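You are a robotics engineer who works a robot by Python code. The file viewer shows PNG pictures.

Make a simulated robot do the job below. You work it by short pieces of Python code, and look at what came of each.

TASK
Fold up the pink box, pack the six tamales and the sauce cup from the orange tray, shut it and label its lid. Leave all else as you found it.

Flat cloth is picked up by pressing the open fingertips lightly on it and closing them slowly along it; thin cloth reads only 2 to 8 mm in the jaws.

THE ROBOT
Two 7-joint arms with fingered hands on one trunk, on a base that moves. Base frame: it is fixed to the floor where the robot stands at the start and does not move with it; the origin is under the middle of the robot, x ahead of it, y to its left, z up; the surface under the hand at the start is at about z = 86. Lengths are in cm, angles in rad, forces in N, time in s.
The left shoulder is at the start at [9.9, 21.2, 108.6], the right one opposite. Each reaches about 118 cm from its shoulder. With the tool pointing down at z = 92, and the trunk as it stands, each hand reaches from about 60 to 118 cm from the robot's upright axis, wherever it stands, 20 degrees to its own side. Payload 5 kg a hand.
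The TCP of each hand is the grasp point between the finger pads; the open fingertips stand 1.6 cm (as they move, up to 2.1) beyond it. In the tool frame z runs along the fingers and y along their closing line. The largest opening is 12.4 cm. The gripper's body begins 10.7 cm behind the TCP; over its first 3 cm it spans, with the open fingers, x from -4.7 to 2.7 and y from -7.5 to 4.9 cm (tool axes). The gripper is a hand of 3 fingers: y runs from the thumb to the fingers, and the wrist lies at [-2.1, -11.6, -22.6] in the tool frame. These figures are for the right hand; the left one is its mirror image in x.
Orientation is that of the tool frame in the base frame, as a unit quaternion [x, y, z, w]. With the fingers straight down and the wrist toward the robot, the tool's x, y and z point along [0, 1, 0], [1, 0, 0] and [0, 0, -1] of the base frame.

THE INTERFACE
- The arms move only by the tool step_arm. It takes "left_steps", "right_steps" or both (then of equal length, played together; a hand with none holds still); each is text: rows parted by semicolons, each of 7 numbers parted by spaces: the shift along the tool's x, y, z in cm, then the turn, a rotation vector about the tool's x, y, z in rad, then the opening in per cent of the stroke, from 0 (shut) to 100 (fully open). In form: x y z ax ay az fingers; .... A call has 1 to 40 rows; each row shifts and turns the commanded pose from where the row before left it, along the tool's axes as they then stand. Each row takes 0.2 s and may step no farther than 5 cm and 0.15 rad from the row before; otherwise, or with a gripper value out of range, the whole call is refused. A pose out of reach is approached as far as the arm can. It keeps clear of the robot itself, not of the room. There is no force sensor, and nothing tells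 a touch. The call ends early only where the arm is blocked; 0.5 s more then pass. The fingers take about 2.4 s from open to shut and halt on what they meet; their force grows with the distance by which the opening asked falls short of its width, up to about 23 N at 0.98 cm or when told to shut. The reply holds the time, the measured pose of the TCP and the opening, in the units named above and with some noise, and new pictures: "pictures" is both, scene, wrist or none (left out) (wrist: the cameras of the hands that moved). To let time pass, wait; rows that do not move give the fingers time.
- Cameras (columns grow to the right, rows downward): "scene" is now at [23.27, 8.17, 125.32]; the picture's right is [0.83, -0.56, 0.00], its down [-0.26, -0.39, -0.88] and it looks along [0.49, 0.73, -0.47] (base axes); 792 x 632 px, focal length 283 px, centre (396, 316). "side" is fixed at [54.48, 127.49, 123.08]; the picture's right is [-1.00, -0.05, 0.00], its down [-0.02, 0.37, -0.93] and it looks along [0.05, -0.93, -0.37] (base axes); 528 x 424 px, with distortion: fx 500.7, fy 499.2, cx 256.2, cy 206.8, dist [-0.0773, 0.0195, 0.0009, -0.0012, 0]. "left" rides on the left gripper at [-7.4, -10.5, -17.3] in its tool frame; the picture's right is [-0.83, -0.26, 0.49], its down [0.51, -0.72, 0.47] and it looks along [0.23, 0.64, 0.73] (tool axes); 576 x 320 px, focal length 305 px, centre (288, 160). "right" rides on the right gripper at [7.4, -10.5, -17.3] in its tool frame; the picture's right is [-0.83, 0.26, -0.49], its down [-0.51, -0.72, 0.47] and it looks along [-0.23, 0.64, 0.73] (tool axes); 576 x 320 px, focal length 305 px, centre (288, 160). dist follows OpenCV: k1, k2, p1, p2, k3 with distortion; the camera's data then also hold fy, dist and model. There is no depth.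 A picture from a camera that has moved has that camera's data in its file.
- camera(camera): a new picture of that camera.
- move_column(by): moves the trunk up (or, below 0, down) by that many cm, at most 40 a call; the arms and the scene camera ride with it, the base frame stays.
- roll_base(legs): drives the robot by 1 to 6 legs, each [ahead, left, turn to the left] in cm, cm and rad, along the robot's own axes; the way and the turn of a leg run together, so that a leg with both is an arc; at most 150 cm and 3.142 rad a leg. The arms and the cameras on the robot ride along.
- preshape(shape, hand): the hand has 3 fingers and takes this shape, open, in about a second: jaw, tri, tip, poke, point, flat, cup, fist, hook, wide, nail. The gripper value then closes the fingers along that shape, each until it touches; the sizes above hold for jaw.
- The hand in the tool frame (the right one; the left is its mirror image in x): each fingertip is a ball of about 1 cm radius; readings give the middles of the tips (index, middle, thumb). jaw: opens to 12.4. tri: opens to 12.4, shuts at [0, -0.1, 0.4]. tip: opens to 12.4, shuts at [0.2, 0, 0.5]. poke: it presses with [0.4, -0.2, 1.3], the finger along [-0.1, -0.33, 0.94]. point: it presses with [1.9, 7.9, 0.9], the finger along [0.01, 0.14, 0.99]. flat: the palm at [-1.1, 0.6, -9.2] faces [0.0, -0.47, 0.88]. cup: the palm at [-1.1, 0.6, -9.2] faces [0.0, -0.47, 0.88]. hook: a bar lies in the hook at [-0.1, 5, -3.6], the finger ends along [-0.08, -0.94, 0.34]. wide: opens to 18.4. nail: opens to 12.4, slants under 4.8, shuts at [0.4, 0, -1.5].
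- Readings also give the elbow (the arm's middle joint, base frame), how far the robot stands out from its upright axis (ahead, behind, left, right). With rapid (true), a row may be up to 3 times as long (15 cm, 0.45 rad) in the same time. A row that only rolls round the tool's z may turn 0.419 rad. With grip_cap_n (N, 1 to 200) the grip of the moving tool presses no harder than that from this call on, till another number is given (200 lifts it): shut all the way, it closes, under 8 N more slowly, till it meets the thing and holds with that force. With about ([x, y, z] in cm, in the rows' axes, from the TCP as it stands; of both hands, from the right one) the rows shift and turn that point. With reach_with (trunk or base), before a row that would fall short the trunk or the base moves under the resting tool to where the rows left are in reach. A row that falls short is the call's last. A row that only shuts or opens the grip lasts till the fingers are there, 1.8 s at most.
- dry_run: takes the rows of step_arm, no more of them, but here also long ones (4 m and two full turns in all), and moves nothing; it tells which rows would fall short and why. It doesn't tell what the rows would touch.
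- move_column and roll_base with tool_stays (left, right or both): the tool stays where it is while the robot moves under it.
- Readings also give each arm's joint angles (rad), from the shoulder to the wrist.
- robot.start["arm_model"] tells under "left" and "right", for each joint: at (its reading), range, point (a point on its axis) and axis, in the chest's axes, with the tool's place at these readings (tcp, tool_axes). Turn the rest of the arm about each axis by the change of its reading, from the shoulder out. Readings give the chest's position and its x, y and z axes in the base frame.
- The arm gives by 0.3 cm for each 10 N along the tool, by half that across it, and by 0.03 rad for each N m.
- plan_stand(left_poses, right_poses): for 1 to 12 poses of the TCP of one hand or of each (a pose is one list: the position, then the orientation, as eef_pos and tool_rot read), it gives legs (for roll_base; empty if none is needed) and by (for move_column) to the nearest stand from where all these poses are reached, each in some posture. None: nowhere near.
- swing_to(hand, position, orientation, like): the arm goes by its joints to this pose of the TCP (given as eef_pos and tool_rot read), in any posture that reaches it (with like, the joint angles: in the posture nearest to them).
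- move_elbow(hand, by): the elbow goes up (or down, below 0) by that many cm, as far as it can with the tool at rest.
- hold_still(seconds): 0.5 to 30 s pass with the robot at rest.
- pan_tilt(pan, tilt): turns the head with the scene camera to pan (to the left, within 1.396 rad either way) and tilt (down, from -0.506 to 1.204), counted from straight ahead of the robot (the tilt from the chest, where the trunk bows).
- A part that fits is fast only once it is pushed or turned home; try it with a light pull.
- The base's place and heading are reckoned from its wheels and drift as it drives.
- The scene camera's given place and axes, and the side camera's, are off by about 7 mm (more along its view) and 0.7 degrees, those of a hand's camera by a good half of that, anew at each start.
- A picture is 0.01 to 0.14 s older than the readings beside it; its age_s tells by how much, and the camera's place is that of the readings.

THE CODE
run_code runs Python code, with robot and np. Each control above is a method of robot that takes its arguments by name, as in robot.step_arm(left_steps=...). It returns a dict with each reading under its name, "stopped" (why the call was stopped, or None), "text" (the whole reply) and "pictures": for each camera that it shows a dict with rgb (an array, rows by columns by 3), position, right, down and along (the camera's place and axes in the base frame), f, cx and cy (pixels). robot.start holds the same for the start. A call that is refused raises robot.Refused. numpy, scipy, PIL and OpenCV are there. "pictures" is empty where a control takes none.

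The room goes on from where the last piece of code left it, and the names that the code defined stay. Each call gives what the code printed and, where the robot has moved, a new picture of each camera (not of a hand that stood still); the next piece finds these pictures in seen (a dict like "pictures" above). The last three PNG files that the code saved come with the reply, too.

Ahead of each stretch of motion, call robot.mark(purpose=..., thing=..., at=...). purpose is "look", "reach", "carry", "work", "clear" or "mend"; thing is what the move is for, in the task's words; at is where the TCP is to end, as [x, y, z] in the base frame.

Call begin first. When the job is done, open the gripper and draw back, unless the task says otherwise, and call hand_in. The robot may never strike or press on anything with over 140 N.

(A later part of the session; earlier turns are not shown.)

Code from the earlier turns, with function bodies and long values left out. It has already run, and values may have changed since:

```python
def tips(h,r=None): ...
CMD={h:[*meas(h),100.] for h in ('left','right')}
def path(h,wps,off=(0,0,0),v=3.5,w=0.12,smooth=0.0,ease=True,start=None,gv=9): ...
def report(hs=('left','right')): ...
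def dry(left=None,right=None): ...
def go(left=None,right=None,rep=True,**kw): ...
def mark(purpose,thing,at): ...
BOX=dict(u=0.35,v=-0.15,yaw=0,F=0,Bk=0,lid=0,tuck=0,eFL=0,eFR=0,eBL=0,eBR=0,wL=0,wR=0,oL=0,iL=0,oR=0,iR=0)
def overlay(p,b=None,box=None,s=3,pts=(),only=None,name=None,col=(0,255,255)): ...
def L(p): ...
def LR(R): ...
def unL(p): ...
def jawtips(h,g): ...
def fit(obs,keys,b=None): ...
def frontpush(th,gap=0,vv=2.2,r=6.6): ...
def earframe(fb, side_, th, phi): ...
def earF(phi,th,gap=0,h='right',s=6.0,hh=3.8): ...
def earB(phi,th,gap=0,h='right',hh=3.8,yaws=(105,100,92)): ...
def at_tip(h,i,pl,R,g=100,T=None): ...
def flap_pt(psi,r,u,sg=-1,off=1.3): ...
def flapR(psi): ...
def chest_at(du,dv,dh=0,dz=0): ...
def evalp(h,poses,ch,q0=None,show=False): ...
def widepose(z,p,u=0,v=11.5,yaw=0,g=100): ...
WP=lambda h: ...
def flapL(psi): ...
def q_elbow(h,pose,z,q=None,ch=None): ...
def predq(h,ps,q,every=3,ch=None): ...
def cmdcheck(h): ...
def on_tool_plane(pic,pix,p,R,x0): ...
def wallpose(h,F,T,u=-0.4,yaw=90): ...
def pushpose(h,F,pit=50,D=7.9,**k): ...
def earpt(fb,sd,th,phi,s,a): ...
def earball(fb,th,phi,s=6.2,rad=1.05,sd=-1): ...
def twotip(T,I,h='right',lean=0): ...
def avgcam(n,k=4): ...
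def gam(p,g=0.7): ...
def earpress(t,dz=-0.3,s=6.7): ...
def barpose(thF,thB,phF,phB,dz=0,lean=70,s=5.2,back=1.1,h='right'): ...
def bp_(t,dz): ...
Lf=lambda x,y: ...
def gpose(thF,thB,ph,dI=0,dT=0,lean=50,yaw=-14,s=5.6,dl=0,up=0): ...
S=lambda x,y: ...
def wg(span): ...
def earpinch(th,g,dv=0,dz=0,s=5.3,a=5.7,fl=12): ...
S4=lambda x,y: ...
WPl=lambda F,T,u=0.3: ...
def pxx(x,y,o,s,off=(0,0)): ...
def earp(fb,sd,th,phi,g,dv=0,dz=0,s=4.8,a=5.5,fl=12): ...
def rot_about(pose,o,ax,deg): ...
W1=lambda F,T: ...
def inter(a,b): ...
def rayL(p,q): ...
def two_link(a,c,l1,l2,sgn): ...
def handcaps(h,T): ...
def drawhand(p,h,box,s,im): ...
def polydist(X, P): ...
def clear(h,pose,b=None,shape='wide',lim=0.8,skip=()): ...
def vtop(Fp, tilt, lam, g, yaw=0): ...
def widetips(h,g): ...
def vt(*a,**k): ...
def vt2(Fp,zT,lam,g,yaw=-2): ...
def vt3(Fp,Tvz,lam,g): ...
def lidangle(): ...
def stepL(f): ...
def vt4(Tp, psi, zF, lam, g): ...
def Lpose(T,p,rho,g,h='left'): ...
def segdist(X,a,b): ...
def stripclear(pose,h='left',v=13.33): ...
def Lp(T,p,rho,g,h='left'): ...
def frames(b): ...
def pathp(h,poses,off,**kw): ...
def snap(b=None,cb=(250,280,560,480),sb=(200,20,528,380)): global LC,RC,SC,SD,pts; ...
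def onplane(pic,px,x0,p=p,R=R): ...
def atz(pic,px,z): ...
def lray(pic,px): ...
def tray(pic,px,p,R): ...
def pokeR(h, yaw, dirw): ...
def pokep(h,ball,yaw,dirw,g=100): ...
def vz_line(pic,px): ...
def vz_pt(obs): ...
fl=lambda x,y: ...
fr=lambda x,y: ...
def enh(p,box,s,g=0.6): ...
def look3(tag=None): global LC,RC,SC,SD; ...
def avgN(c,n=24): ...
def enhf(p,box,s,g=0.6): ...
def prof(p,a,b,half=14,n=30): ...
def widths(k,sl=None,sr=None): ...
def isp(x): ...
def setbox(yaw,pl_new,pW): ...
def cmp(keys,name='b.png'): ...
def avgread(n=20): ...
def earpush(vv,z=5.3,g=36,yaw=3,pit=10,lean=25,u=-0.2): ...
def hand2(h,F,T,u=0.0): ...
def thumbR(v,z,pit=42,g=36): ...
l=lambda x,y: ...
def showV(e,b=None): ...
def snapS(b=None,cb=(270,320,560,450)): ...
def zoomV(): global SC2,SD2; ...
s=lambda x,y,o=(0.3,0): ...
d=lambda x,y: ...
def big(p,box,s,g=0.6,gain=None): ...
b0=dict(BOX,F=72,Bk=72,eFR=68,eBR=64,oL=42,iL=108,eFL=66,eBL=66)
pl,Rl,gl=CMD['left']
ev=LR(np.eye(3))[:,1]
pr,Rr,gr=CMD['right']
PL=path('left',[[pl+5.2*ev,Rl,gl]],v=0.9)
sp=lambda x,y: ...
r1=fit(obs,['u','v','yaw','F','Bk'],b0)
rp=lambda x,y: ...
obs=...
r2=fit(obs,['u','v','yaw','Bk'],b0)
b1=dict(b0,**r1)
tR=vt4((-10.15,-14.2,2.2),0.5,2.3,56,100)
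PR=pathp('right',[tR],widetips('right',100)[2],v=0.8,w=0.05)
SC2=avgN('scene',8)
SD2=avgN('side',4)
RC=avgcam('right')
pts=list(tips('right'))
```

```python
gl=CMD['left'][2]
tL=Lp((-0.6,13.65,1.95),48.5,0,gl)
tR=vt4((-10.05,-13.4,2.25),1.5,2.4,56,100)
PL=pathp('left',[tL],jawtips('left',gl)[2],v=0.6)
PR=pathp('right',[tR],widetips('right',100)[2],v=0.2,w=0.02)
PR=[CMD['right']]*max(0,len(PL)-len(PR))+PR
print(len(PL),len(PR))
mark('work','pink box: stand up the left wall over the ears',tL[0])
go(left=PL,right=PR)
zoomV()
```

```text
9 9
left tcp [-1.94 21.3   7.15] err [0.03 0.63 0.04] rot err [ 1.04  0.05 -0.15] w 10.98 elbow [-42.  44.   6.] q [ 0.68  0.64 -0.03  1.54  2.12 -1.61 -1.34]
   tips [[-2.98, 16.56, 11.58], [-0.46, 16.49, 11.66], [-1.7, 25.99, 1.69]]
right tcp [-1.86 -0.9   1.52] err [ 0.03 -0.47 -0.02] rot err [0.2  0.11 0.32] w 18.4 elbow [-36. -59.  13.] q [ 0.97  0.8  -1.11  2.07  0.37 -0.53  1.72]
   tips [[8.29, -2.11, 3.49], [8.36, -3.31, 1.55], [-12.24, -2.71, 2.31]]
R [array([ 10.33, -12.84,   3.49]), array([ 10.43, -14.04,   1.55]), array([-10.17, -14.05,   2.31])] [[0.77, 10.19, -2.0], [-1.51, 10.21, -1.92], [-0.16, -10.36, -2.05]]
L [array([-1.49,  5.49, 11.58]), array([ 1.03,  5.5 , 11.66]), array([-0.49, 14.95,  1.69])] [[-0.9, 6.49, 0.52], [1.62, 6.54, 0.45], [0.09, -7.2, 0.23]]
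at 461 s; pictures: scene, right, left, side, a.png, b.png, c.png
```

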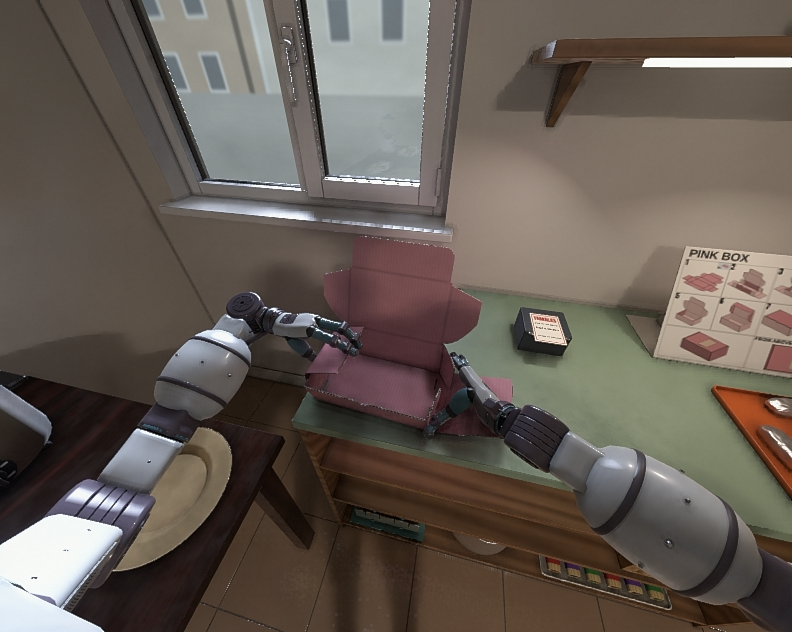

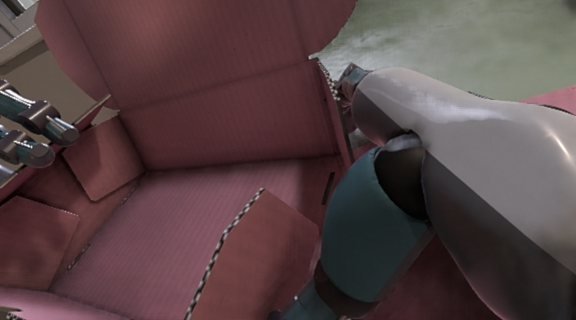

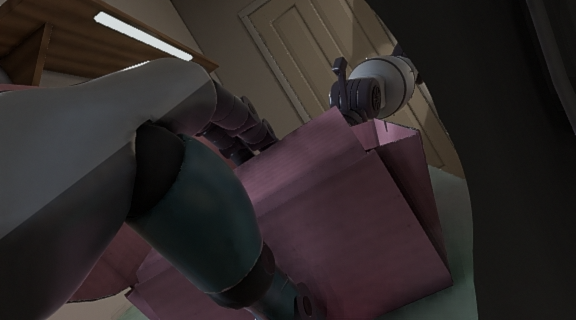

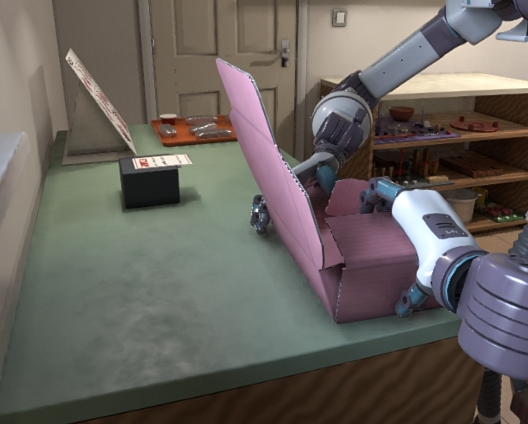

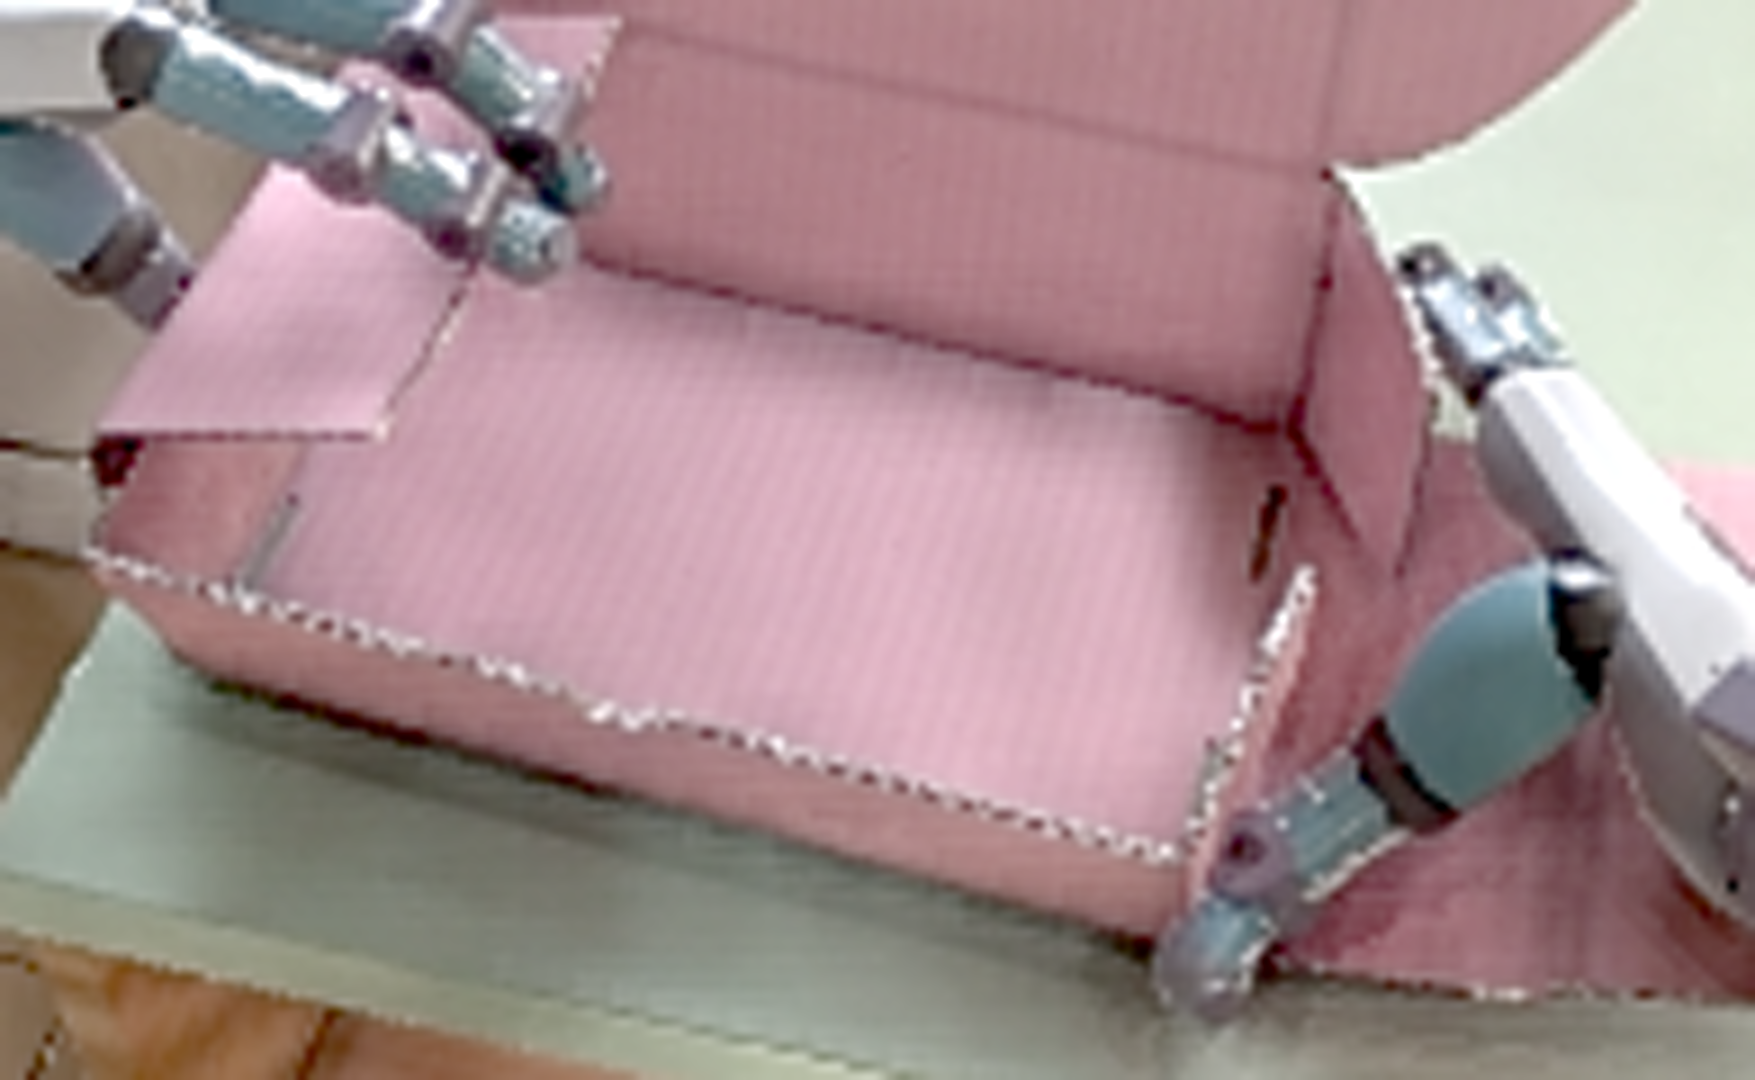

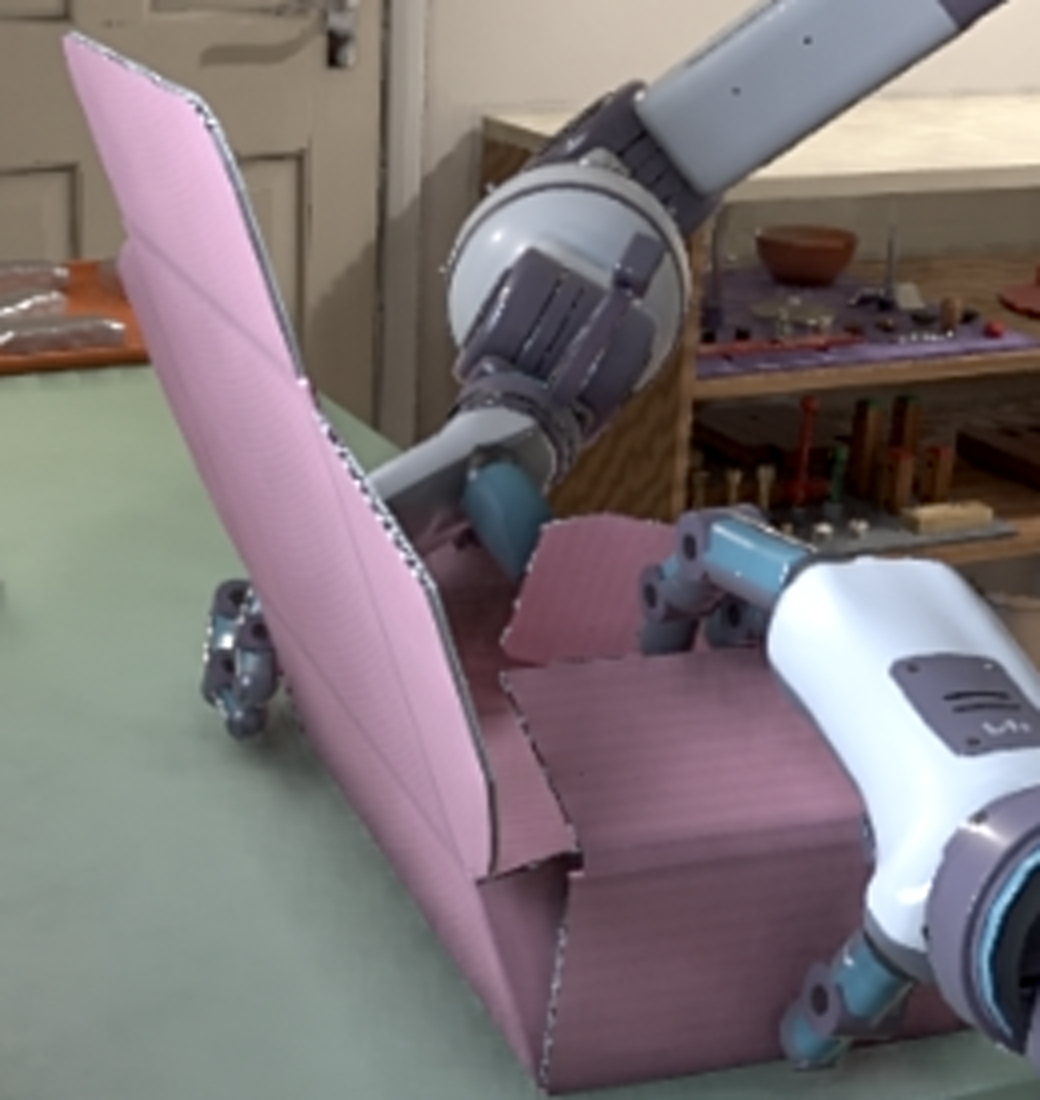

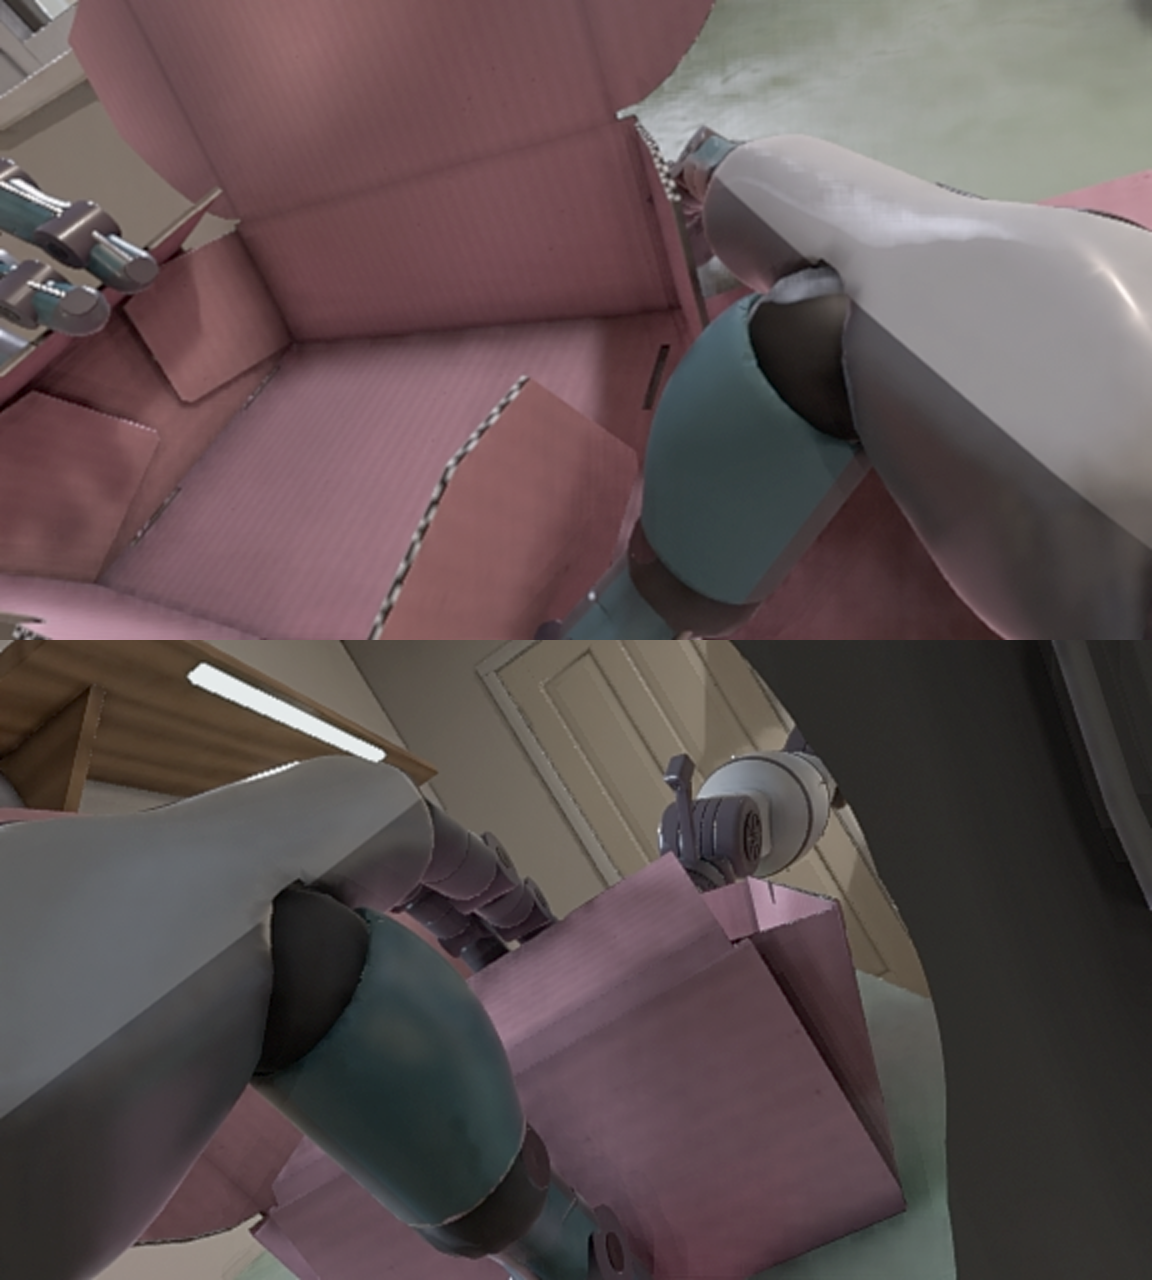

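```python
o=L(np.array([-9.1,-13.6,2.6]))
c0=list(CMD['right'])
n=9;ang=np.interp(np.arange(1,n+1),[0,1,2,n-1,n],[0,0.3,1.0,7.6,8.0])
PR=[rot_about([c0[0],c0[1],float(np.interp(i+1,[0,4],[100,80]))],o,(0,0,1),a) for i,a in enumerate(ang)]
dry(right=PR)
mark('work','pink box: raise the front and back walls',PR[-1][0])
go(right=PR)
zoomV()
```

```text
right 9 every row is in reach
right fingertips at the last pose, as now bent (base frame): [[56.5, 51.4, 89.5], [57.1, 50.4, 87.5], [38.4, 41.7, 88.2]]
right tcp [-1.96 -0.01  1.42] err [ 0.28 -0.85 -0.12] rot err [ 0.83  0.46 -0.73] w 18.35 elbow [-33. -60.  17.] q [ 1.13  0.82 -1.27  2.01  0.54 -0.4   1.62]
   tips [[8.21, 0.02, 3.21], [8.27, -0.99, 1.4], [-11.97, -3.03, 2.11]]
R [array([ 10.19, -10.71,   3.21]), array([ 10.28, -11.72,   1.4 ]), array([ -9.89, -14.36,   2.11])] [[0.69, 10.12, -1.91], [-1.38, 10.03, -1.77], [-0.24, -10.29, -1.96]]
L [array([-1.34,  5.84, 11.5 ]), array([ 1.04,  5.79, 11.59]), array([-0.41, 14.55,  2.21])] [[-0.76, 6.42, 0.48], [1.62, 6.54, 0.45], [0.23, -6.31, 0.48]]
at 464 s; pictures: scene, right, side, a.png, b.png, c.png
```

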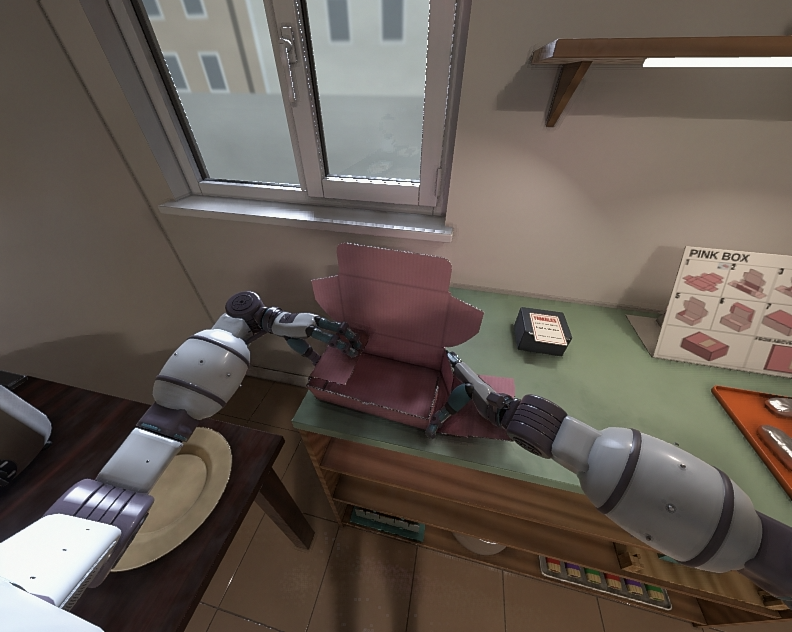

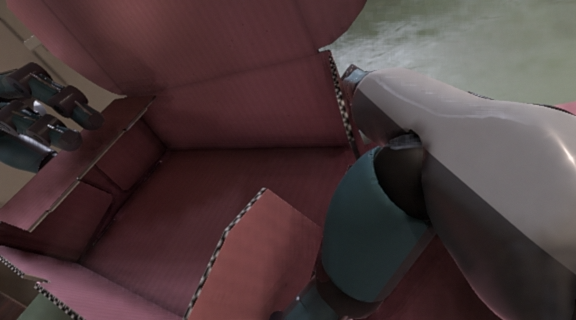

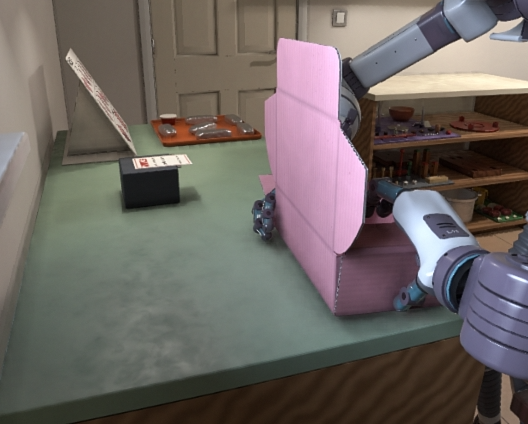

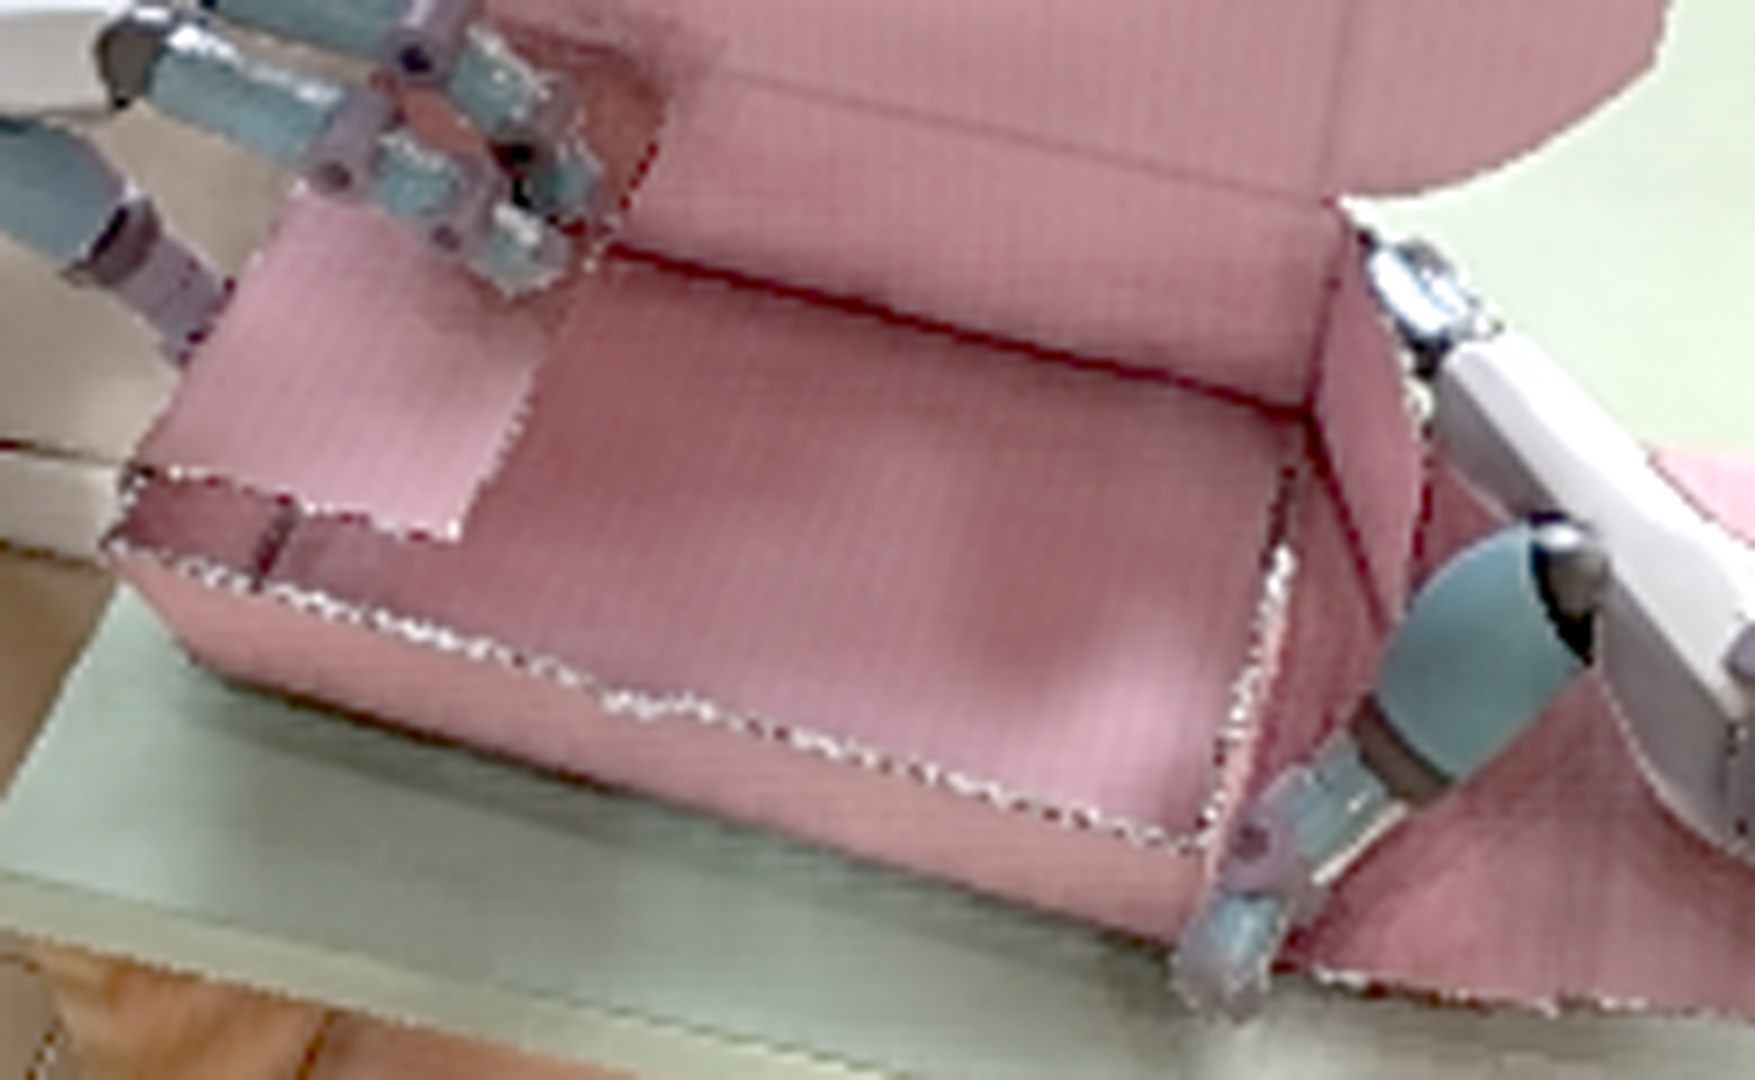

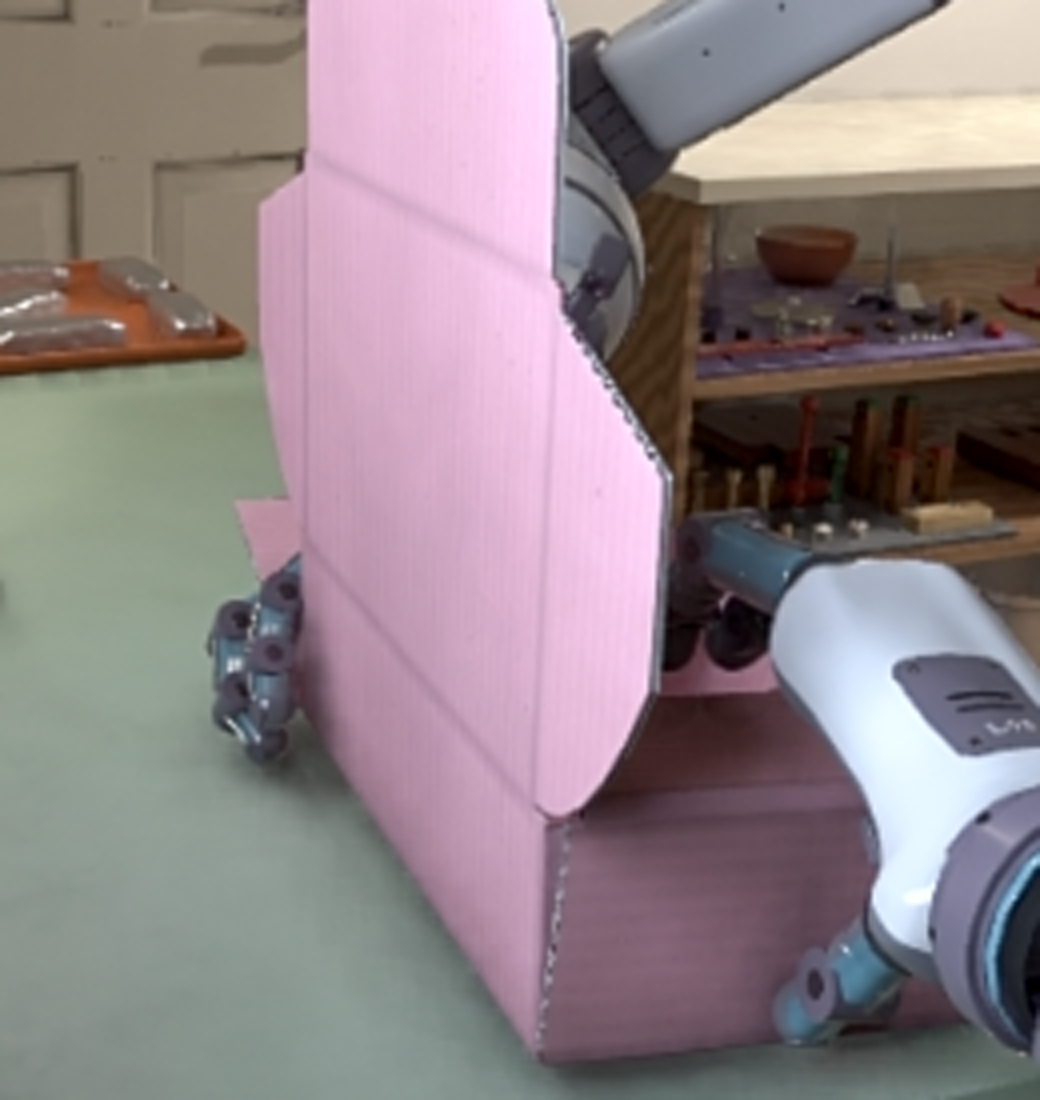

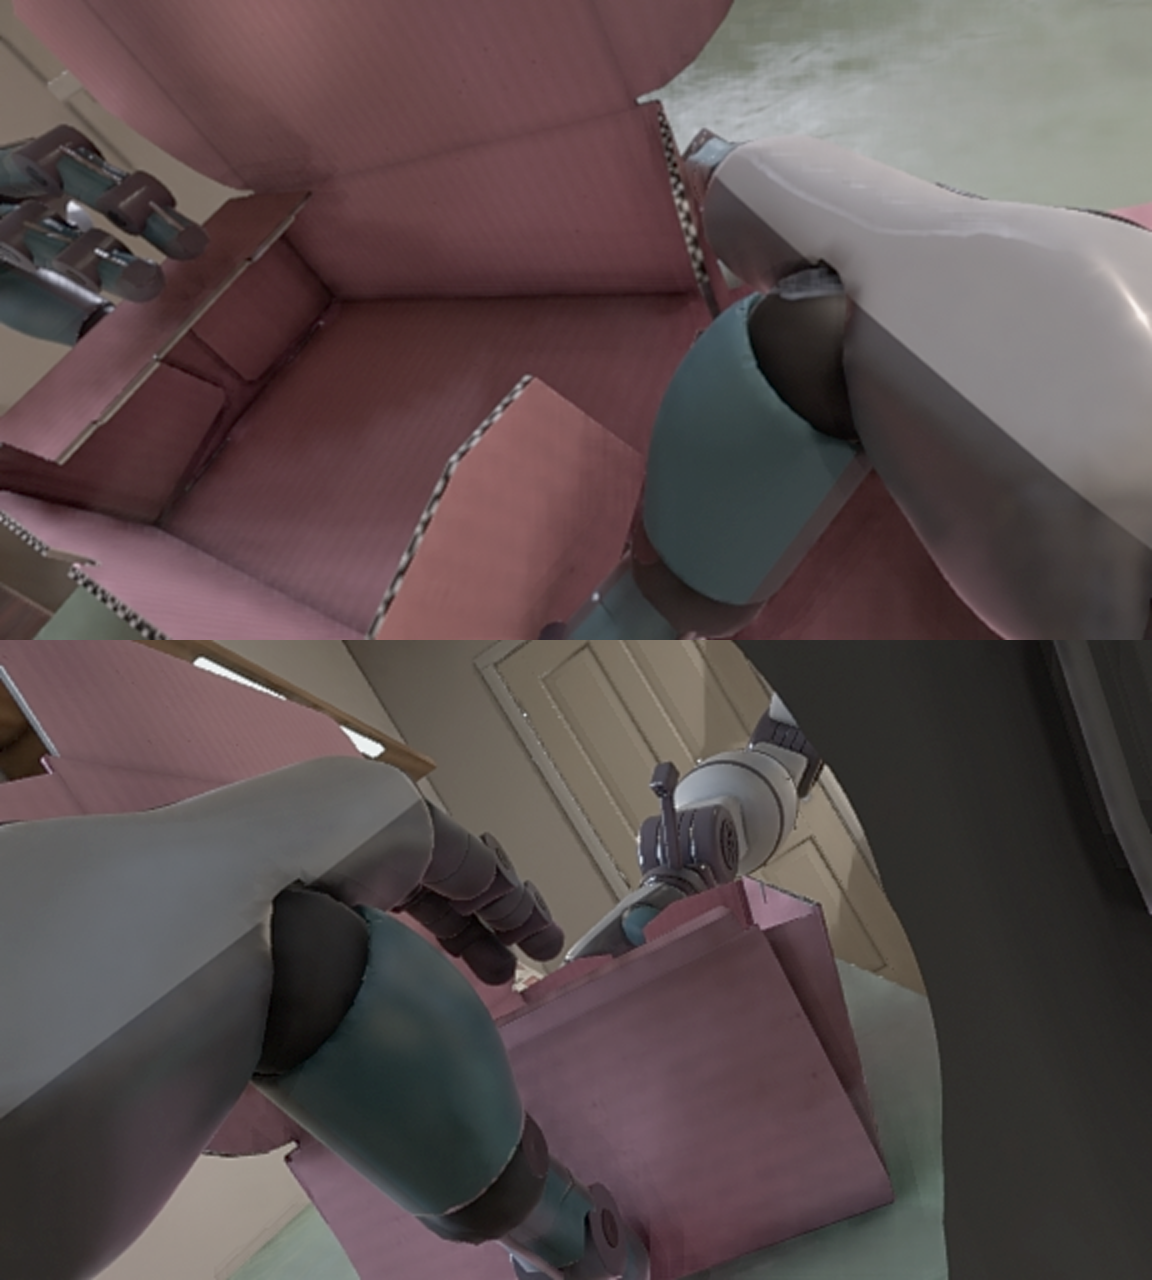

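```python
r=robot.camera(camera='side');print([k for k in r.keys()]);print(r['text'][:400])
report()
sp=lambda x,y:pxx(x,y,(295,325),9,(0.3,0))
obs=[(SC2,('floor',(8.05,-13.45,0.15)),sp(1305,410)),(SC2,('floor',(-8.35,13.6,-0.15)),sp(195,665)),(SC2,('floor',(-8.35,0,-0.15)),sp(655,797)),
 (SC2,('F',(-8.3,-13.45)),sp(1200,842)),(SC2,('F',(-8.3,13.45)),sp(105,545)),(SC2,('F',(-7.3,0)),sp(640,712)),(SC2,('Bk',(8.3,-13.45)),sp(1342,205)),(SC2,('floor',(-2.6,13.15,0.15)),sp(287,505))]
r1=fit(obs[:2]+obs[3:],['u','v','yaw','F','Bk'],BOX)
b1=dict(BOX,**r1);b1.update(oL=88,iL=95,eFL=88,eBL=88)
pts=list(tips('right'))+list(tips('left'))
overlay(SC2,b1,(295,335,470,445),9,pts,name='a.png',only=['floor','F','Bk','oL','iL'])
overlay(SD2,b1,(230,170,470,330),6,pts,name='b.png',only=['floor','F','Bk','oL','iL'])
```

```text
['stopped', 'text', 'taken', 'pictures']
taken
left tcp [-1.95 21.63  7.14] err [0.02 0.96 0.03] rot err [1.69 0.18 0.12] w 10.91 elbow [-43.  44.   6.] q [ 0.68  0.64 -0.03  1.54  2.11 -1.61 -1.33]
   tips [[-2.82, 16.91, 11.5], [-0.44, 16.78, 11.59], [-1.63, 25.59, 2.21]]
right tcp [-1.96 -0.01  1.42] err [ 0.28 -0.85 -0.12] rot err [ 0.83  0.46 -0.73] w 18.35 elbow [-33. -60.  17.] q [ 1.13  0.82 -1.27  2.01  0.54 -0.4   1.62]
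   tips [[8.21, 0.02, 3.21], [8.27, -0.99, 1.4], [-11.97, -3.03, 2.11]]
{'u': -1.5, 'v': 10.9, 'yaw': -1.8, 'F': 74.0, 'Bk': 85.9} res 2.1
at 464 s; pictures: a.png, b.png
```

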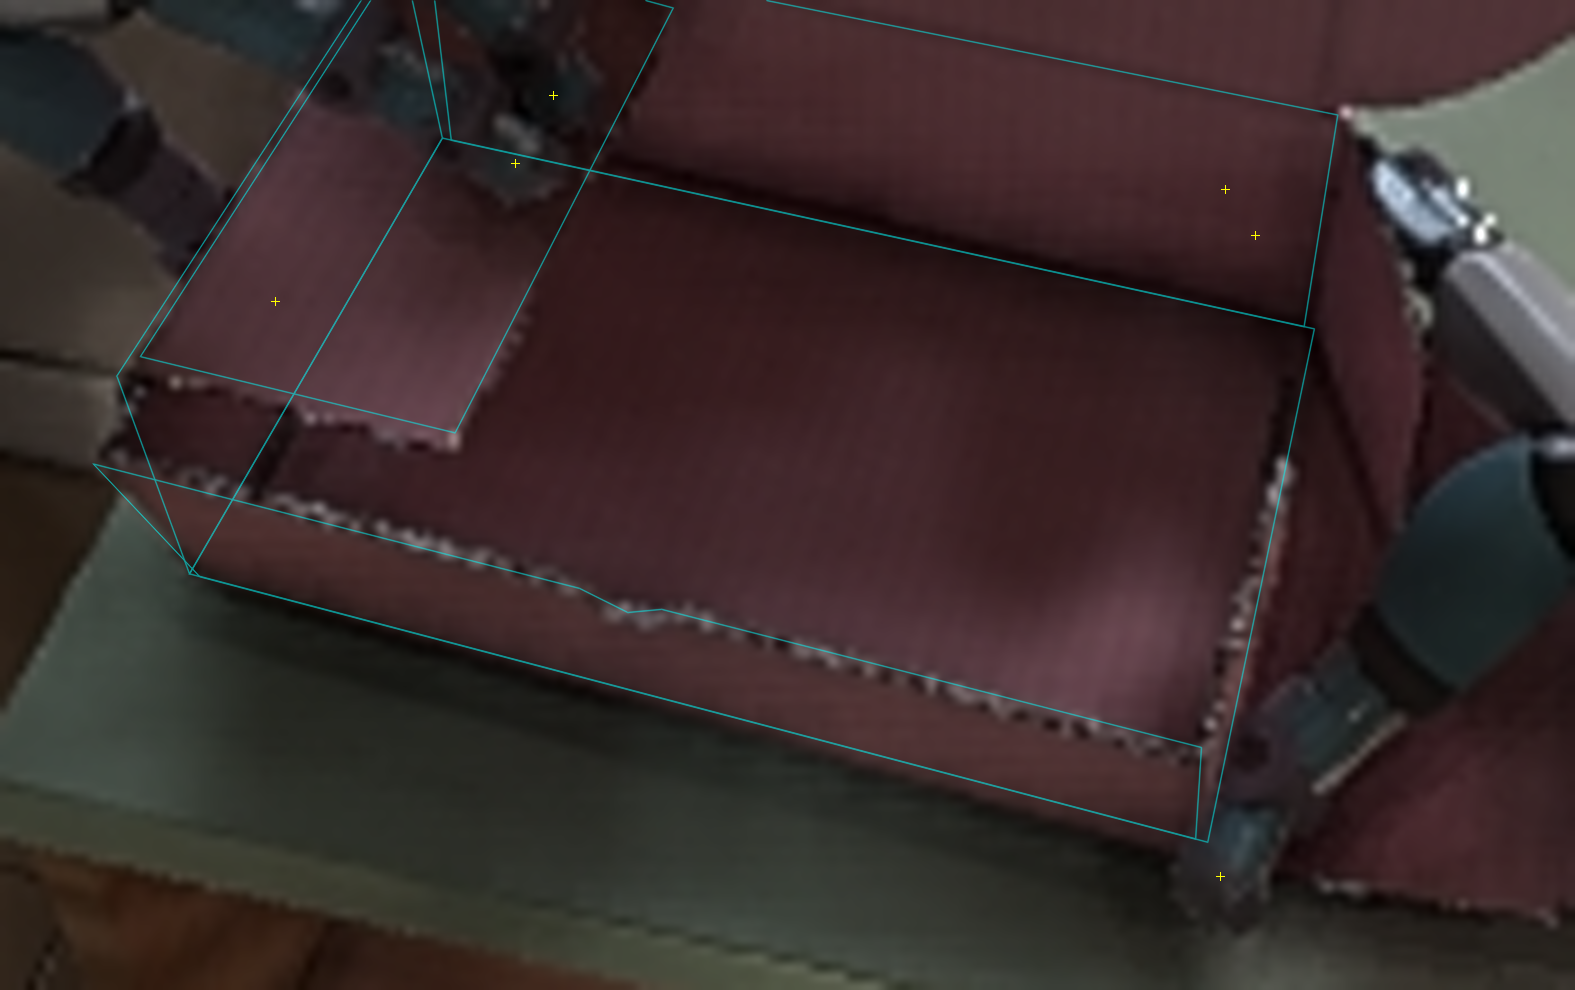

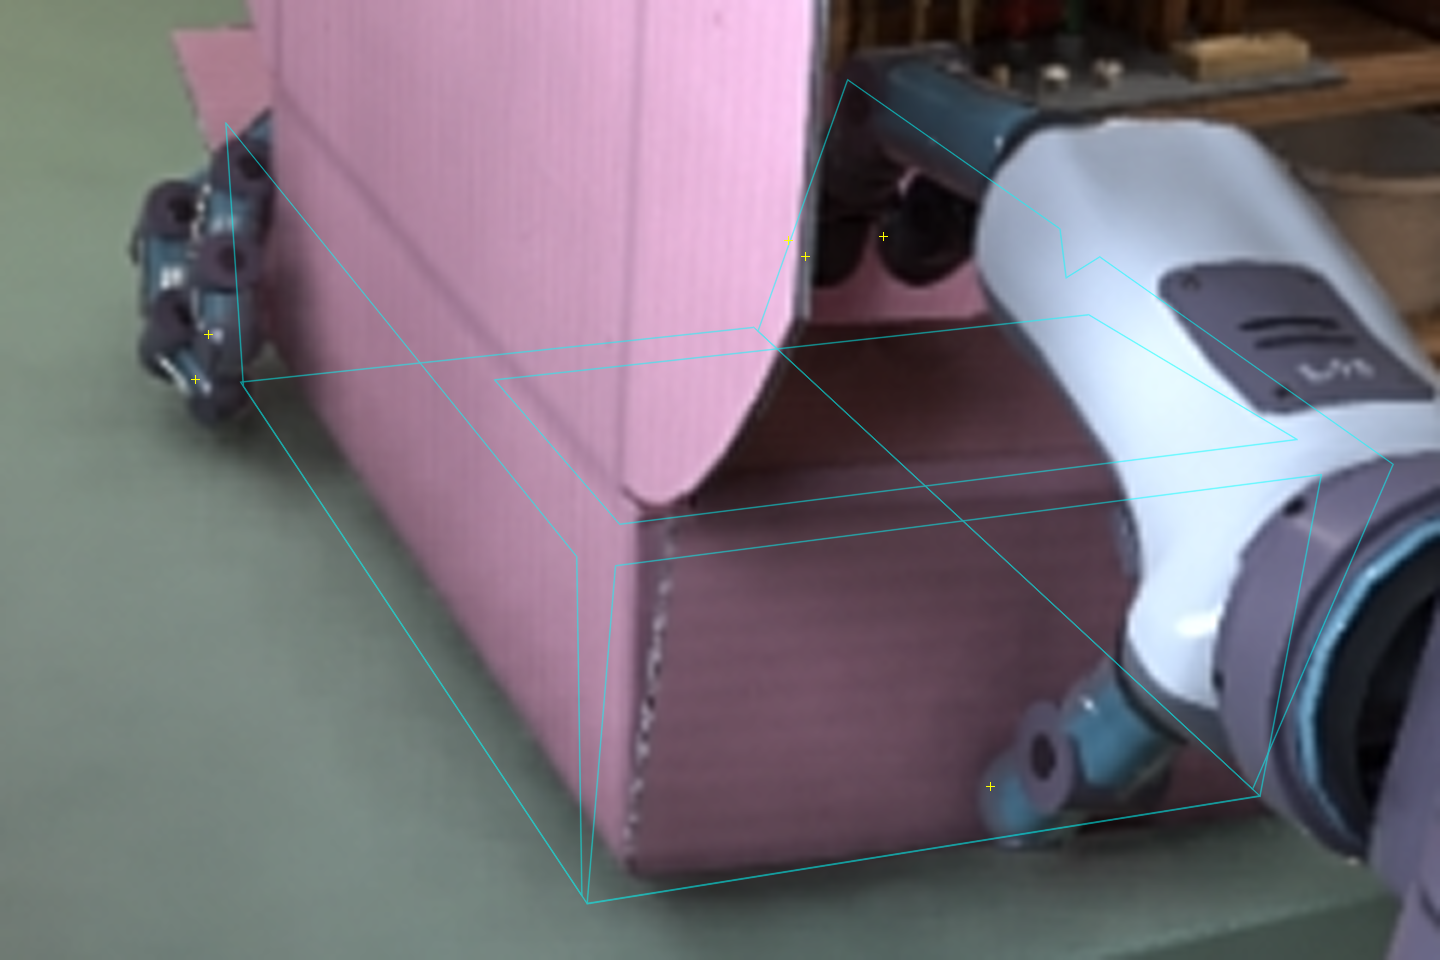

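```python
c0=list(CMD['right'])
PR=[rot_about(c0,o,(0,0,1),a) for a in (0.5,1.5,2.5,3.0,3.0)]
oc=L(np.array([0,-13.6,3.0]));c1=PR[-1]
PR+=[rot_about(c1,oc,(0,0,1),a) for a in (-0.6,-1.8,-3.0,-4.0,-4.5)]
l0=list(CMD['left'])
PL=[[l0[0]+np.array([0,0.0,-0.5])*s,l0[1],l0[2]] for s in (0.1,0.3,0.5,0.7,0.9,1,1,1,1,1)]
mark('work','pink box: raise the front wall',PR[-1][0])
go(left=PL,right=PR)
zoomV()
```

```text
left tcp [-1.91 21.42  6.75] err [0.06 0.76 0.14] rot err [2.02 0.02 0.17] w 10.93 elbow [-43.  44.   6.] q [ 0.68  0.64 -0.04  1.54  2.1  -1.61 -1.34]
   tips [[-2.79, 16.68, 11.08], [-0.42, 16.55, 11.18], [-1.67, 25.72, 1.84]]
right tcp [-1.99  0.59  1.56] err [ 0.13 -0.74  0.02] rot err [0.78 0.92 0.96] w 18.14 elbow [-32. -59.  17.] q [ 1.14  0.81 -1.27  2.01  0.56 -0.41  1.61]
   tips [[7.64, 0.79, 3.06], [7.88, -0.23, 1.09], [-11.96, -2.65, 2.16]]
R [array([ 9.6 , -9.96,  3.06]), array([  9.87, -10.98,   1.09]), array([ -9.9 , -13.98,   2.16])] [[0.63, 9.59, -1.62], [-1.59, 9.68, -1.42], [-0.49, -10.3, -2.01]]
L [array([-1.31,  5.61, 11.08]), array([ 1.07,  5.56, 11.18]), array([-0.44, 14.69,  1.84])] [[-0.76, 6.42, 0.48], [1.62, 6.54, 0.45], [0.14, -6.52, 0.26]]
at 466 s; pictures: scene, right, side, a.png, b.png, c.png
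```

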